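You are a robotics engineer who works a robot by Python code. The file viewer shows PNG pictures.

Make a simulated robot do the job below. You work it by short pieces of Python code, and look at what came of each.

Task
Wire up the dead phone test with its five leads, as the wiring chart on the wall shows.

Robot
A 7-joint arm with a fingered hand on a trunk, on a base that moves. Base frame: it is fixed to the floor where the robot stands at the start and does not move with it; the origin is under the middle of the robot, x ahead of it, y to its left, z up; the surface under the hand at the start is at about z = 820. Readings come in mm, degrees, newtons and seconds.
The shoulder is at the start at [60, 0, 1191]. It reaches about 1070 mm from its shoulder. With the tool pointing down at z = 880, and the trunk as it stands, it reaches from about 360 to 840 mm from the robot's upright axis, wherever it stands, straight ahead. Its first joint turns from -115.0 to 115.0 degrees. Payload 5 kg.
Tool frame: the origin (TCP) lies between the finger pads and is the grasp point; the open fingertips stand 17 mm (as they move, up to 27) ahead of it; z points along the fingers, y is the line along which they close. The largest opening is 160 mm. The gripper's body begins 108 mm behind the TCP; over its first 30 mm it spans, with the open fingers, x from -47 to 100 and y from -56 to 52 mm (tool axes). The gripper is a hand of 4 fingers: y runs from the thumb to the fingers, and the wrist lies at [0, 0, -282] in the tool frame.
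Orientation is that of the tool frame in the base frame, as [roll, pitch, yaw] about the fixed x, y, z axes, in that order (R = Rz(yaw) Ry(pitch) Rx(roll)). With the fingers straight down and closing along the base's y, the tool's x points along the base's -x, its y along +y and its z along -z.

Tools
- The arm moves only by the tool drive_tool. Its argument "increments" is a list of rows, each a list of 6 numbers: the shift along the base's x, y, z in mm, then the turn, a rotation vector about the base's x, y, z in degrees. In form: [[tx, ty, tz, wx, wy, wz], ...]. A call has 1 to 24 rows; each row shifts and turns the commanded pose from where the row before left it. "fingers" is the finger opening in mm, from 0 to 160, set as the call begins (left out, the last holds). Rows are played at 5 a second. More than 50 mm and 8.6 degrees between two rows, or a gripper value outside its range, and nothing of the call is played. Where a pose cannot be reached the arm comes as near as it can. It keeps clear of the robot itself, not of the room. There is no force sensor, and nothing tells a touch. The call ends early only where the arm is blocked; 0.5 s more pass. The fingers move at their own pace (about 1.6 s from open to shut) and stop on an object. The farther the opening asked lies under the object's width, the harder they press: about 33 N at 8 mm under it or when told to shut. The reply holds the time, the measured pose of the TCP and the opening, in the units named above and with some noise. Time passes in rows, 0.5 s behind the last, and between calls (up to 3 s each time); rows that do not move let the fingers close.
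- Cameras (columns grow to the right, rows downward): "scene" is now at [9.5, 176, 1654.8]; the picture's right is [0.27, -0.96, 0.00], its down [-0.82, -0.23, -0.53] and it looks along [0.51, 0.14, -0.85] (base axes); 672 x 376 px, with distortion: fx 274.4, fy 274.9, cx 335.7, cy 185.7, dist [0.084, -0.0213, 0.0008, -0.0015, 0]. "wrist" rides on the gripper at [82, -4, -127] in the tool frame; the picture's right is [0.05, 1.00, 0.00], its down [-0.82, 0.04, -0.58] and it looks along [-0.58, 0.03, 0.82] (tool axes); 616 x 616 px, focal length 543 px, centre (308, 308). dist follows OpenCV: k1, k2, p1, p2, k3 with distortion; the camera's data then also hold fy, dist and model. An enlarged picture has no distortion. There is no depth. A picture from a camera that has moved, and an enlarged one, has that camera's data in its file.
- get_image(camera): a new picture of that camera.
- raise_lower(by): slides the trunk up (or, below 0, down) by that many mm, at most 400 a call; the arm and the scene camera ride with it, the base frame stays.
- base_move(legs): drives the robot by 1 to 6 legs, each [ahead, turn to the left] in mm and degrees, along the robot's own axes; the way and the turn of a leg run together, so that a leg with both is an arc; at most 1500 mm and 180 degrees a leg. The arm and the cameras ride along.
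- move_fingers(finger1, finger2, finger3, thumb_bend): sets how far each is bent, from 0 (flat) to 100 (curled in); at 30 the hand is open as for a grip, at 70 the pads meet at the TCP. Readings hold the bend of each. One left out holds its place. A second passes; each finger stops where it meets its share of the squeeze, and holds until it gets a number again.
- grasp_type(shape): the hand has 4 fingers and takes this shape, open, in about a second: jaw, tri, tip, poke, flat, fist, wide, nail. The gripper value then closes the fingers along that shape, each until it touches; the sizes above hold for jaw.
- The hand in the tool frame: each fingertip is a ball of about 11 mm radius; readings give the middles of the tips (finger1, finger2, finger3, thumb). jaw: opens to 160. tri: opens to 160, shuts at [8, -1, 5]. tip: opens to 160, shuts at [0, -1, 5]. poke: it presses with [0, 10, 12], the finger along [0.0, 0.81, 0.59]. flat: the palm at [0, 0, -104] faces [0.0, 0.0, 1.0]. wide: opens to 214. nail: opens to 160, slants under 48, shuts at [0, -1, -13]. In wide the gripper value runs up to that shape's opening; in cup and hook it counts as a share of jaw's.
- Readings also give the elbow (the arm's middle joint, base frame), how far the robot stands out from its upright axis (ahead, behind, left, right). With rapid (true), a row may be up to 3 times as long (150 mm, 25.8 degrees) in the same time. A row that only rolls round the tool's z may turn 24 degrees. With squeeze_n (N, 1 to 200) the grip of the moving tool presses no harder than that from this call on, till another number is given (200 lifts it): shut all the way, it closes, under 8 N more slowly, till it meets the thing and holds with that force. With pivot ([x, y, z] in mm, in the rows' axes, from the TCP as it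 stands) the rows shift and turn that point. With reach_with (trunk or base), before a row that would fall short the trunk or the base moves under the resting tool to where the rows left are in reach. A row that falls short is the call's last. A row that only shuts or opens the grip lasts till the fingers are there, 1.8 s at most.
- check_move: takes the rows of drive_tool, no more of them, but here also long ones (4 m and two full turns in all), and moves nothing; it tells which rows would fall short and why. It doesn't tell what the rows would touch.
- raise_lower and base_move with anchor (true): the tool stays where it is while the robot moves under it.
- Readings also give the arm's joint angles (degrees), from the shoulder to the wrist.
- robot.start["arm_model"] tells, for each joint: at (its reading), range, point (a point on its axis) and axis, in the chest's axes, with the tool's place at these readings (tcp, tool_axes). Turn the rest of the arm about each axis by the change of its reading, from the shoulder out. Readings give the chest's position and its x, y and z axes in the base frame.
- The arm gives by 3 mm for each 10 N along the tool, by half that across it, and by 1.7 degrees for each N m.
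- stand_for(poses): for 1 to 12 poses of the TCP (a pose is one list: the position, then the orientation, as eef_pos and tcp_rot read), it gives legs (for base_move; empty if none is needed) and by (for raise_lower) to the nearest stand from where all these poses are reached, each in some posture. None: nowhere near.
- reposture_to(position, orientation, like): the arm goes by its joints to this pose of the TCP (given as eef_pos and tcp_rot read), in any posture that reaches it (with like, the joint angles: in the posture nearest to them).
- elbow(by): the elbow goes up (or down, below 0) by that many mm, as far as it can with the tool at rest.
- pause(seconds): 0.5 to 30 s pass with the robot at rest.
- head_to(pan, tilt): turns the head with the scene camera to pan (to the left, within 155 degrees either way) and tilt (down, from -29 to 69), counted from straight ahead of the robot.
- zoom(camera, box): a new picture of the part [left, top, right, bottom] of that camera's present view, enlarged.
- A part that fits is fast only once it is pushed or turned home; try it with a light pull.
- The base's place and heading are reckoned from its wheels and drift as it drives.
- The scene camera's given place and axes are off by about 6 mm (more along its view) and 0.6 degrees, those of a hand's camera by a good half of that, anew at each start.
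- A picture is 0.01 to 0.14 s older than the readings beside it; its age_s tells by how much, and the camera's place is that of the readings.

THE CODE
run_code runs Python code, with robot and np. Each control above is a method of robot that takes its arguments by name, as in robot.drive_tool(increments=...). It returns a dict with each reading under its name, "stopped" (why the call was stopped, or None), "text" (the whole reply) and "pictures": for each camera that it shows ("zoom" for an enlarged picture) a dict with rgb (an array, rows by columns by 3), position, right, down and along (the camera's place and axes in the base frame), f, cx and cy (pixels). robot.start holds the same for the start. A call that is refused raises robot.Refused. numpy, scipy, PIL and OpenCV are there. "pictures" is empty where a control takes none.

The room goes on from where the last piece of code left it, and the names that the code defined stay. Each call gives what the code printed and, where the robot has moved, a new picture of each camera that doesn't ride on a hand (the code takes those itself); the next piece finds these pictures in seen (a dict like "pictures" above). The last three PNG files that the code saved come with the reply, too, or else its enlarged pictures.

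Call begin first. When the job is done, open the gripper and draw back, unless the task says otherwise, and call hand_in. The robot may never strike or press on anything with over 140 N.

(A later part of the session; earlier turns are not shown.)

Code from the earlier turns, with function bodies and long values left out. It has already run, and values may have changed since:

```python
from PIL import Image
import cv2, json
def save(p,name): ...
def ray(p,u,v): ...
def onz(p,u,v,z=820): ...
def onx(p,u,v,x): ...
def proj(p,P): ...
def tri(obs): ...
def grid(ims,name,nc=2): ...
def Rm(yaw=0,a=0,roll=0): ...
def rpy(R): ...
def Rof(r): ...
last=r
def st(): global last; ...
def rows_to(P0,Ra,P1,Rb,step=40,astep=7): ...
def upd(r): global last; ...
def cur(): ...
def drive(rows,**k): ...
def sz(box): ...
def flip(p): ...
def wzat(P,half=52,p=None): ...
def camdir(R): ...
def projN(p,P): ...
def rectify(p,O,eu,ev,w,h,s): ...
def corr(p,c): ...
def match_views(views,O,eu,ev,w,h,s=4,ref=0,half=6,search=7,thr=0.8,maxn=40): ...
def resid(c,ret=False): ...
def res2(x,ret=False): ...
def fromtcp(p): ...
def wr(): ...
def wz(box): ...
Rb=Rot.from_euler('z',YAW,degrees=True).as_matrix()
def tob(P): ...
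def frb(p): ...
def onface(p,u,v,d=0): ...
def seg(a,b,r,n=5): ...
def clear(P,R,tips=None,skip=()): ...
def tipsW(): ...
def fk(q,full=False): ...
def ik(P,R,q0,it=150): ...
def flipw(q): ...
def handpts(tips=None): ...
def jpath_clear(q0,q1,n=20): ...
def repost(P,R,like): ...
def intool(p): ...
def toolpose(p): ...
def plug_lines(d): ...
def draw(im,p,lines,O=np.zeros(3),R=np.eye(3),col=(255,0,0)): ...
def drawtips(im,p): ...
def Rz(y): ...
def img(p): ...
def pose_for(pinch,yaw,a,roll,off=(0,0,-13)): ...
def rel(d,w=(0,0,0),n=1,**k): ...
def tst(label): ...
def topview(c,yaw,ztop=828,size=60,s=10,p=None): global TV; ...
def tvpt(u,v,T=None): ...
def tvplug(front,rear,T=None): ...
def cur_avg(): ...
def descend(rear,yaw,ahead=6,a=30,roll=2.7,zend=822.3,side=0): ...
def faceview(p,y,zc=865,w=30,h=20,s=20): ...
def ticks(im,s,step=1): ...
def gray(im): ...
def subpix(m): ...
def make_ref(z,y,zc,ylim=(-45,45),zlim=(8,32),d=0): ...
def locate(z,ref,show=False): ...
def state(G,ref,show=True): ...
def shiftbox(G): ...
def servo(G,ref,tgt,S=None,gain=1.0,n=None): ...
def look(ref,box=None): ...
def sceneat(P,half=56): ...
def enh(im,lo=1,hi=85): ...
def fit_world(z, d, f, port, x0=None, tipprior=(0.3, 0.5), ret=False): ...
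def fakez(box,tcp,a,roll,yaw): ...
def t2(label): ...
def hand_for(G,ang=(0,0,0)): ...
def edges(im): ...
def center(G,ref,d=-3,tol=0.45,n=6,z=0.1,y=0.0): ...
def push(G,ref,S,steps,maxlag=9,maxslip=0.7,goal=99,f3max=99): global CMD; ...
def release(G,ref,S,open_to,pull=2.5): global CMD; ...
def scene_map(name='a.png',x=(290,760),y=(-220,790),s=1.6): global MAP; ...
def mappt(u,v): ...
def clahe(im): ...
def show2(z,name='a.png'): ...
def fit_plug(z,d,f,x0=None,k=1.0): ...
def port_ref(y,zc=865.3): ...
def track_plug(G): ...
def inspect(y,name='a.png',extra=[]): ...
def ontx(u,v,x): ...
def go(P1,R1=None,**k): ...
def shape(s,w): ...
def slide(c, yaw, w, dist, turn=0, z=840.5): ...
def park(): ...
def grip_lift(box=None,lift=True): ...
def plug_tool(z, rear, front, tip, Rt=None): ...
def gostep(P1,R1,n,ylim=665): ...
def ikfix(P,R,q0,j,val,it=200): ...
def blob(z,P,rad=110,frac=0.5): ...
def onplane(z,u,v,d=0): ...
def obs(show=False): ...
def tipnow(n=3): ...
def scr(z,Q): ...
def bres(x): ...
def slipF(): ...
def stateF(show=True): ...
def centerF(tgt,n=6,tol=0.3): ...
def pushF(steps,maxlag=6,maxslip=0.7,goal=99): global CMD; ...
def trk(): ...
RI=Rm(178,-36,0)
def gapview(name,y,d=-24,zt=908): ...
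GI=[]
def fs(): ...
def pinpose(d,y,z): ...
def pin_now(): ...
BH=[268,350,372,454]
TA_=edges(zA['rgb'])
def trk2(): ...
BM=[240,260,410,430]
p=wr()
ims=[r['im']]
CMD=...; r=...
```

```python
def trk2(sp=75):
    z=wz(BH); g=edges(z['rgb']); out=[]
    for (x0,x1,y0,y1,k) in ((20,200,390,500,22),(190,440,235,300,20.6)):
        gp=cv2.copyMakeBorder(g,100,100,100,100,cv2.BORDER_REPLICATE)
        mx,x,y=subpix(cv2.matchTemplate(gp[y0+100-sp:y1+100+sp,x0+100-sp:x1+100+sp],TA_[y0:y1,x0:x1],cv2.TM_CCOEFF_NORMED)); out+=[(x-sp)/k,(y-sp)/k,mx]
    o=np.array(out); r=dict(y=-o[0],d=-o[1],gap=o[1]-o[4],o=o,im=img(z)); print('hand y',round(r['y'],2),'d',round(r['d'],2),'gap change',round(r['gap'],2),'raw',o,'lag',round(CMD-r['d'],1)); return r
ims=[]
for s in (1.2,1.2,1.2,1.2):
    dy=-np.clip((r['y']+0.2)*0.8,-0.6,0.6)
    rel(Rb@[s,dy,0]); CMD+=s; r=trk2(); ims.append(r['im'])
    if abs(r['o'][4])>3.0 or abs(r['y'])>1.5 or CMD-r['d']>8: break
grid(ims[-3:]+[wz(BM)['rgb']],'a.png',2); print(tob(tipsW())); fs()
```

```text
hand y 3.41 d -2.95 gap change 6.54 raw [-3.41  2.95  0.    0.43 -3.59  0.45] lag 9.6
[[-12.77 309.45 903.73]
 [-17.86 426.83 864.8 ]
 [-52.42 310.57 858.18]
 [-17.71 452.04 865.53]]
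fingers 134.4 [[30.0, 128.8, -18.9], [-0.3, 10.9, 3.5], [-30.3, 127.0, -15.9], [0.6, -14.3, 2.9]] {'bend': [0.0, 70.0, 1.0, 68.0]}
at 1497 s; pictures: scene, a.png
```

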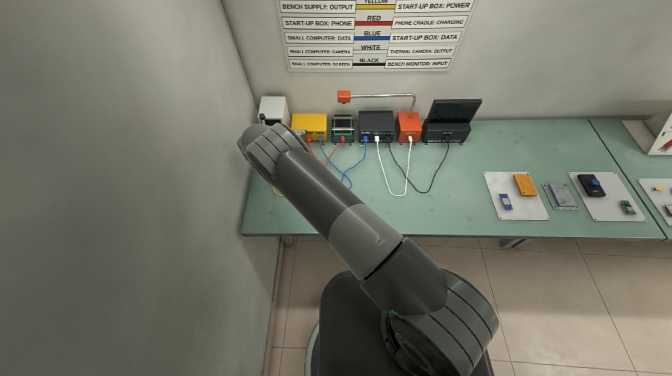

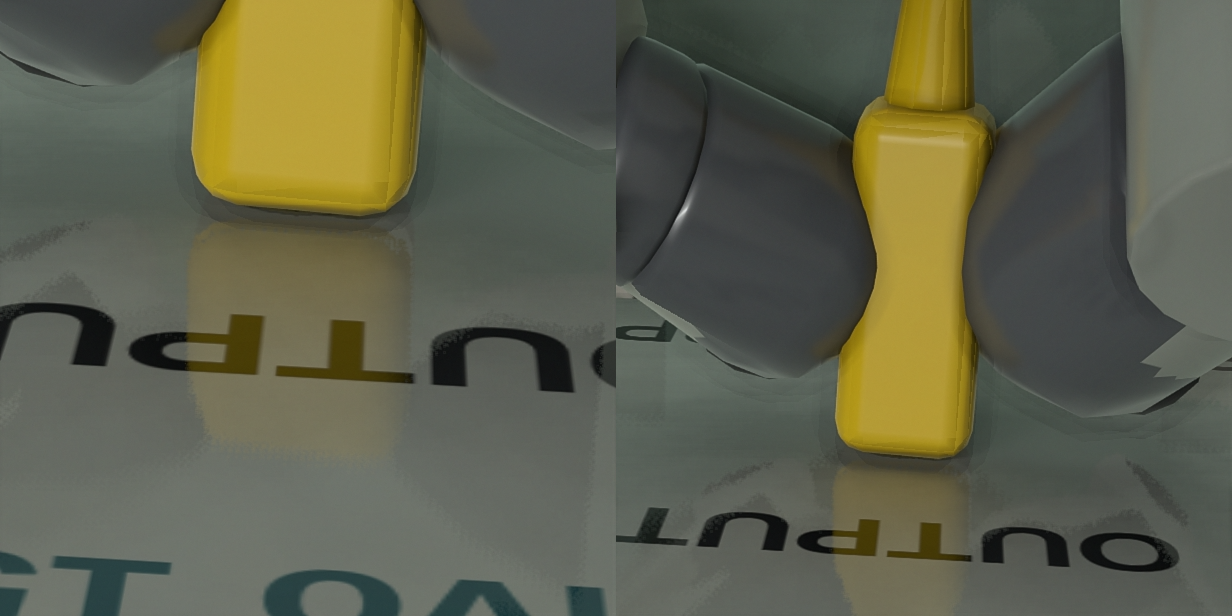

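```python
drive([[0]*6]*3,fingers=24,squeeze_n=200); fs(); i1=wz(BM)['rgb']
rel(Rb@[-8,0,12],n=3); rel(Rb@[-10,0,35],n=4); print(last['joint angles'])
go(frb([-45,400,920]),RI,step=15,astep=3); print(last['joint angles'],last['elbow'])
GI=[gapview('OUTPUT',435.8,d=-32,zt=912)]
for n,y in (('POWER',338),('PHONE',290),('SU DATA',242)): GI.append(gapview(n,y,d=-32,zt=912))
grid(GI,'a.png',2)
```

```text
tip 26.4 [[30.0, 125.4, -15.8], [-0.3, 22.3, 5.7], [-30.7, 124.9, -14.7], [-0.3, -26.4, 3.5]] {'bend': [0.0, 64.0, 1.0, 63.0]}
[-46.4, 71.8, -12.8, 68.7, -79.9, 24.3, -163.3]
Traceback (most recent call last):
  File "code262", line 3, in <module>
    go(frb([-45,400,920]),RI,step=15,astep=3); print(last['joint angles'],last['elbow'])
    ~~^^^^^^^^^^^^^^^^^^^^^^^^^^^^^^^^^^^^^^^
  File "code90", line 9, in go
    if 'fall short' in t: raise Exception(t[:400])
                          ^^^^^^^^^^^^^^^^^^^^^^^^
Exception: would fall short: row 2 (row 2: joint 7 at its end (1 is at the shoulder); short by 18.0 mm and 5.0 degrees; another posture of the arm reaches the last pose; with reach_with the robot looks for a place from which the rows are in reach)
fingertips at the last pose, as now bent (base frame): [[694.0, 522.0, 950.0], [684.0, 622.0, 917.0], [644.0, 520.0, 917.0], [684.0, 669.0, 919.0]]
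at 1501 s; pictures: scene, 3309_zoom.png
```

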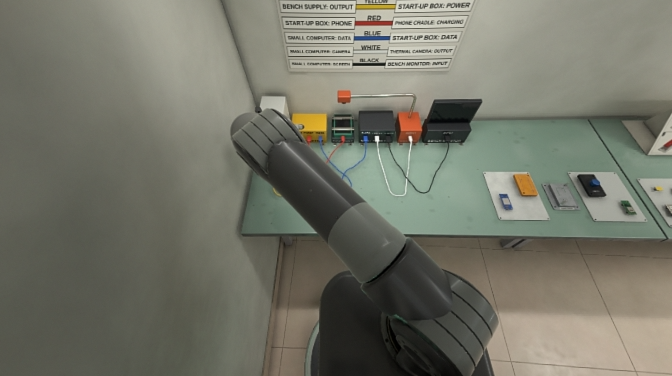

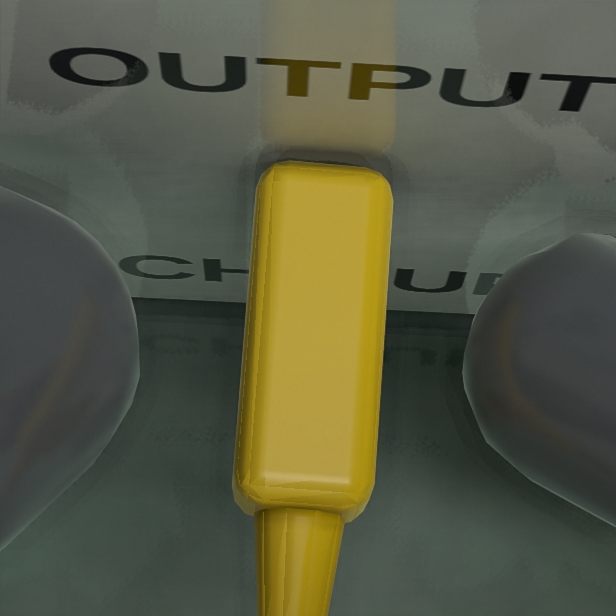

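```python
go(frb([-130,330,935]),Rm(178,-46,0),step=20); print(last['joint angles'],last['elbow'])
go(frb([-130,330,930]),RI,step=20,astep=3); print(last['joint angles'],last['elbow'])
go(frb([-45,341,920]),RI,step=20); print(last['joint angles'],last['elbow'])
GI=[]
for n,y in (('POWER',338),('OUTPUT',435.8),('PHONE',290),('SU DATA',242)): GI.append(gapview(n,y,d=-38,zt=920))
grid(GI,'a.png',2)
```

```text
[-50.5, 57.0, -17.7, 102.7, -132.7, 23.6, -106.7] [196.1, 537.7, 1471.9]
[-56.6, 59.3, -29.2, 98.4, -111.9, 1.3, -111.6] [177.0, 559.6, 1462.8]
[-58.8, 74.3, -46.1, 79.9, -107.1, -19.2, -95.0] [191.7, 590.0, 1374.1]
POWER cam [ -44.65  340.26 1072.35] elbow [192.8, 586.5, 1368.8] [-58.1, 74.7, -46.0, 78.7, -107.0, -19.7, -94.7] (np.float64(26.3), 'startup', [-0.0, 22.0, 6.0])
OUTPUT cam [ -43.74  438.29 1073.78] elbow [171.6, 610.5, 1308.2] [-63.7, 84.9, -57.3, 62.5, -113.2, -33.7, -65.8] (np.float64(13.9), 'left', [0.0, -62.0, -52.0])
PHONE cam [ -46.24  291.99 1073.94] elbow [219.6, 551.1, 1412.2] [-50.8, 68.0, -36.8, 85.0, -102.5, -11.3, -114.5] (np.float64(29.6), 'startup', [-0.0, 22.0, 6.0])
SU DATA cam [ -43.42  243.73 1073.37] elbow [259.6, 481.9, 1447.0] [-37.0, 61.1, -20.9, 89.2, -105.2, 0.7, -132.2] (np.float64(26.9), 'startup', [-0.0, -25.0, 4.0])
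at 1510 s; pictures: scene, a.png
```

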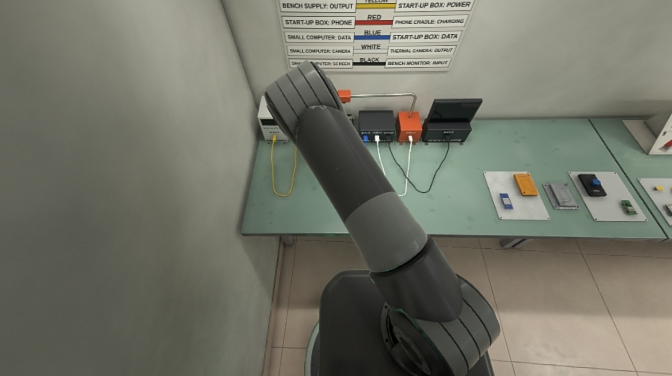

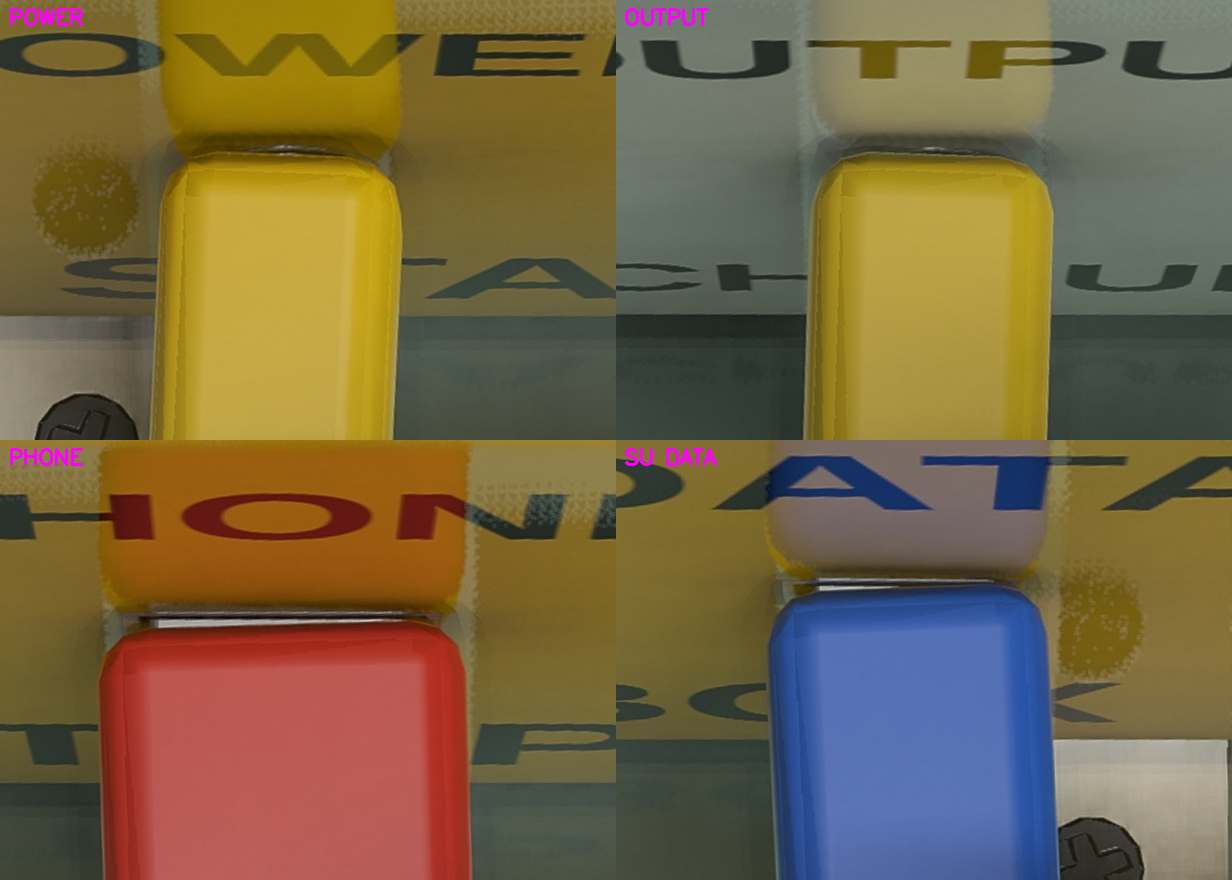

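```python
go(frb([-150,150,1000]),RI,step=30); go([470,150,1040],Rm(110,0),step=30,astep=6); go([430,0,1080],Rm(40,0)); go([400,-200,1100],Rm(-30,0))
upd(robot.grasp_type(shape='jaw')); drive([[0]*6]*5,fingers=160); upd(robot.pause(seconds=8)); print(last['joint angles'],last['elbow'],cur()[0],clear(*cur()))
za=sz([262,0,492,80]); zb=sz([250,88,370,156]); zc2=sz([355,92,475,160]); zd=sz([240,85,490,225])
W=1000
def fit(im): im=np.asarray(im).astype(np.uint8); return cv2.resize(im,(W,int(im.shape[0]*W/im.shape[1])),interpolation=cv2.INTER_CUBIC)
Image.fromarray(np.vstack([fit(za['rgb']),fit(zd['rgb'])])).save('a.png'); Image.fromarray(np.vstack([fit(zb['rgb']),fit(zc2['rgb'])])).save('b.png')
```

```text
[12.5, 59.6, -61.8, 77.4, -102.2, -87.0, 67.7] [285.8, 171.6, 1473.4] [ 399.9 -199.3 1101.5] (np.float64(246.5), 'screen', [-30.0, 90.0, 6.0])
at 1530 s; pictures: scene, a.png, b.png
```

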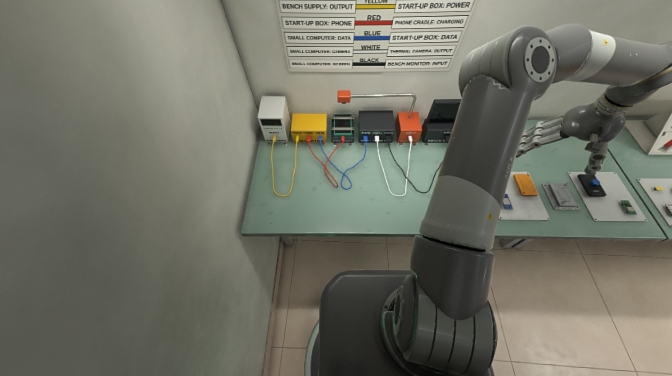

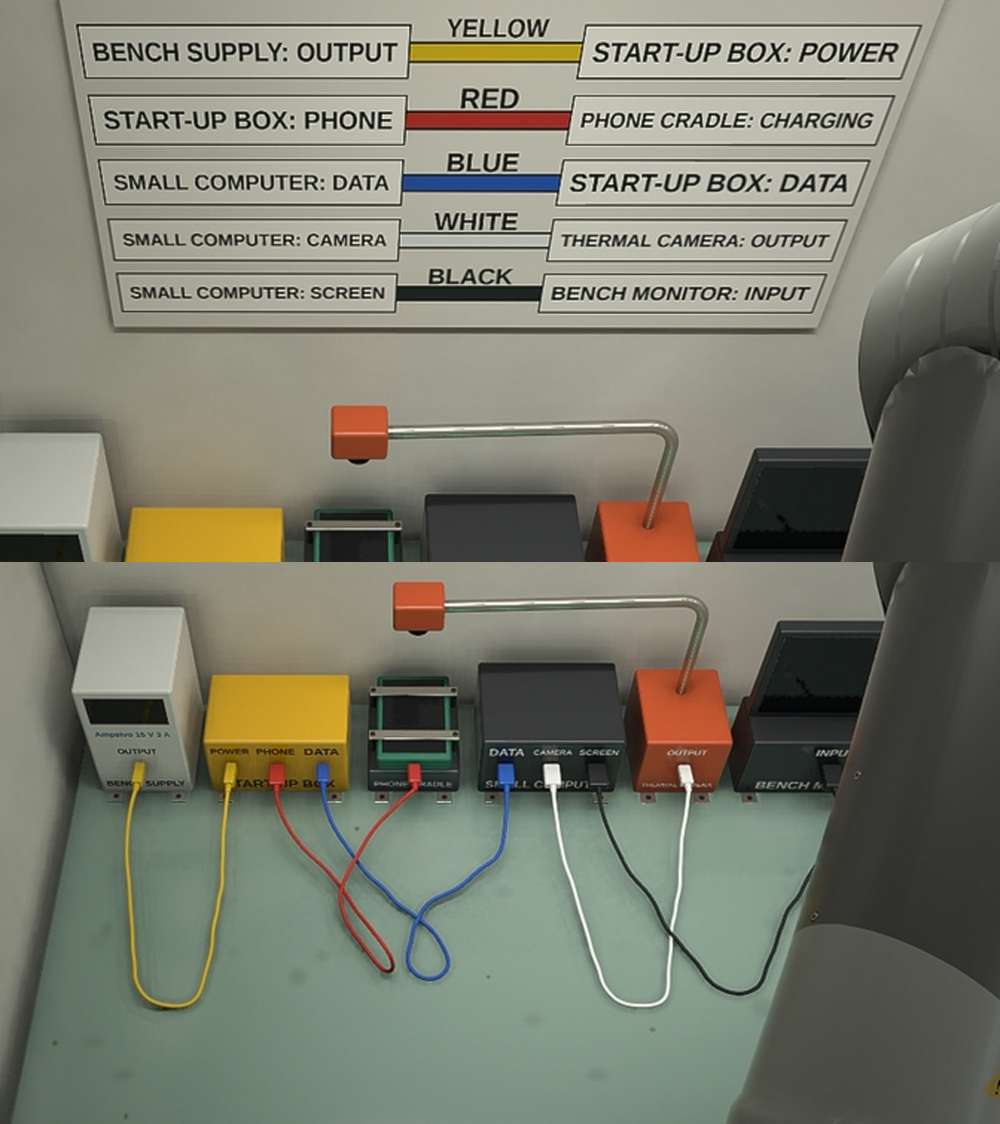

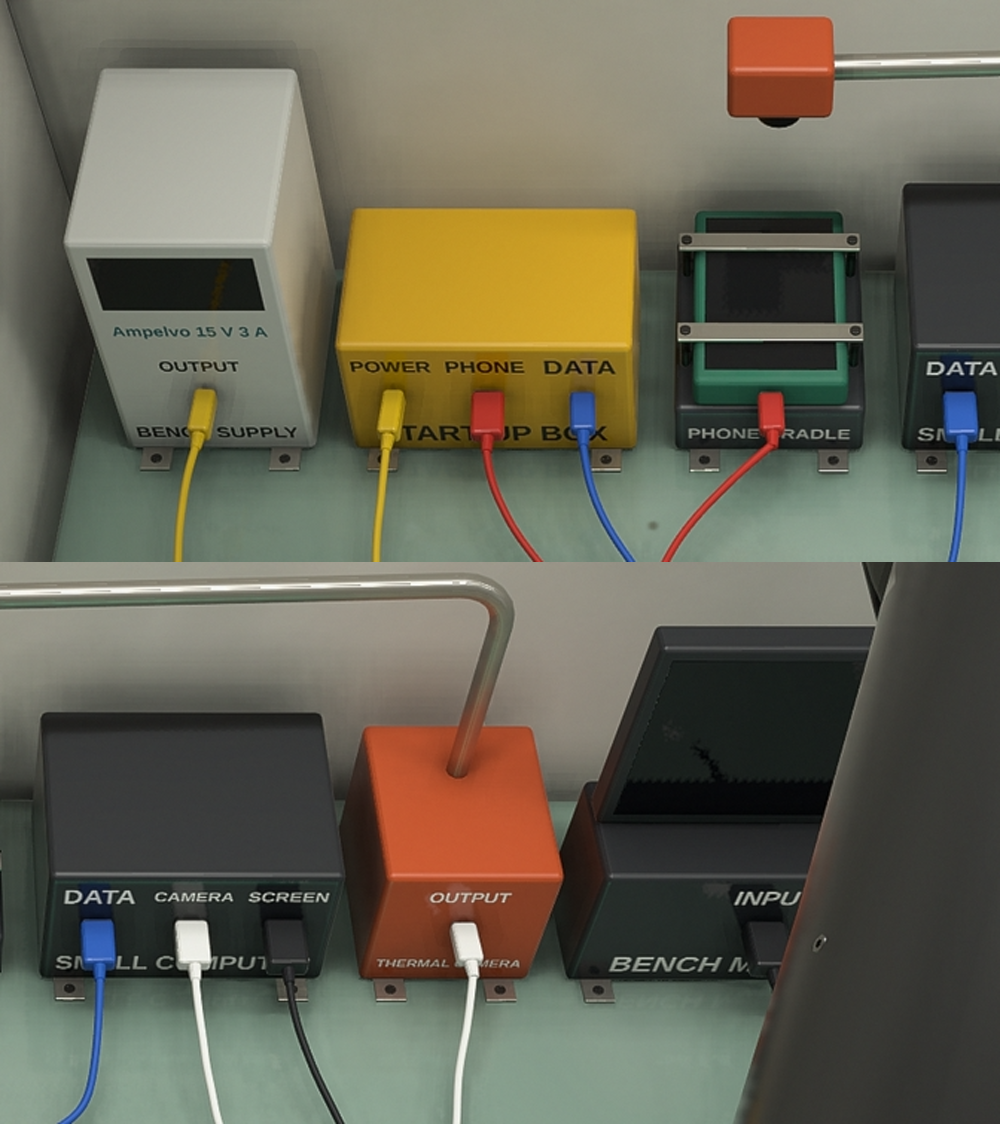

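Request:
hand_in()

```text
Handed in.
```

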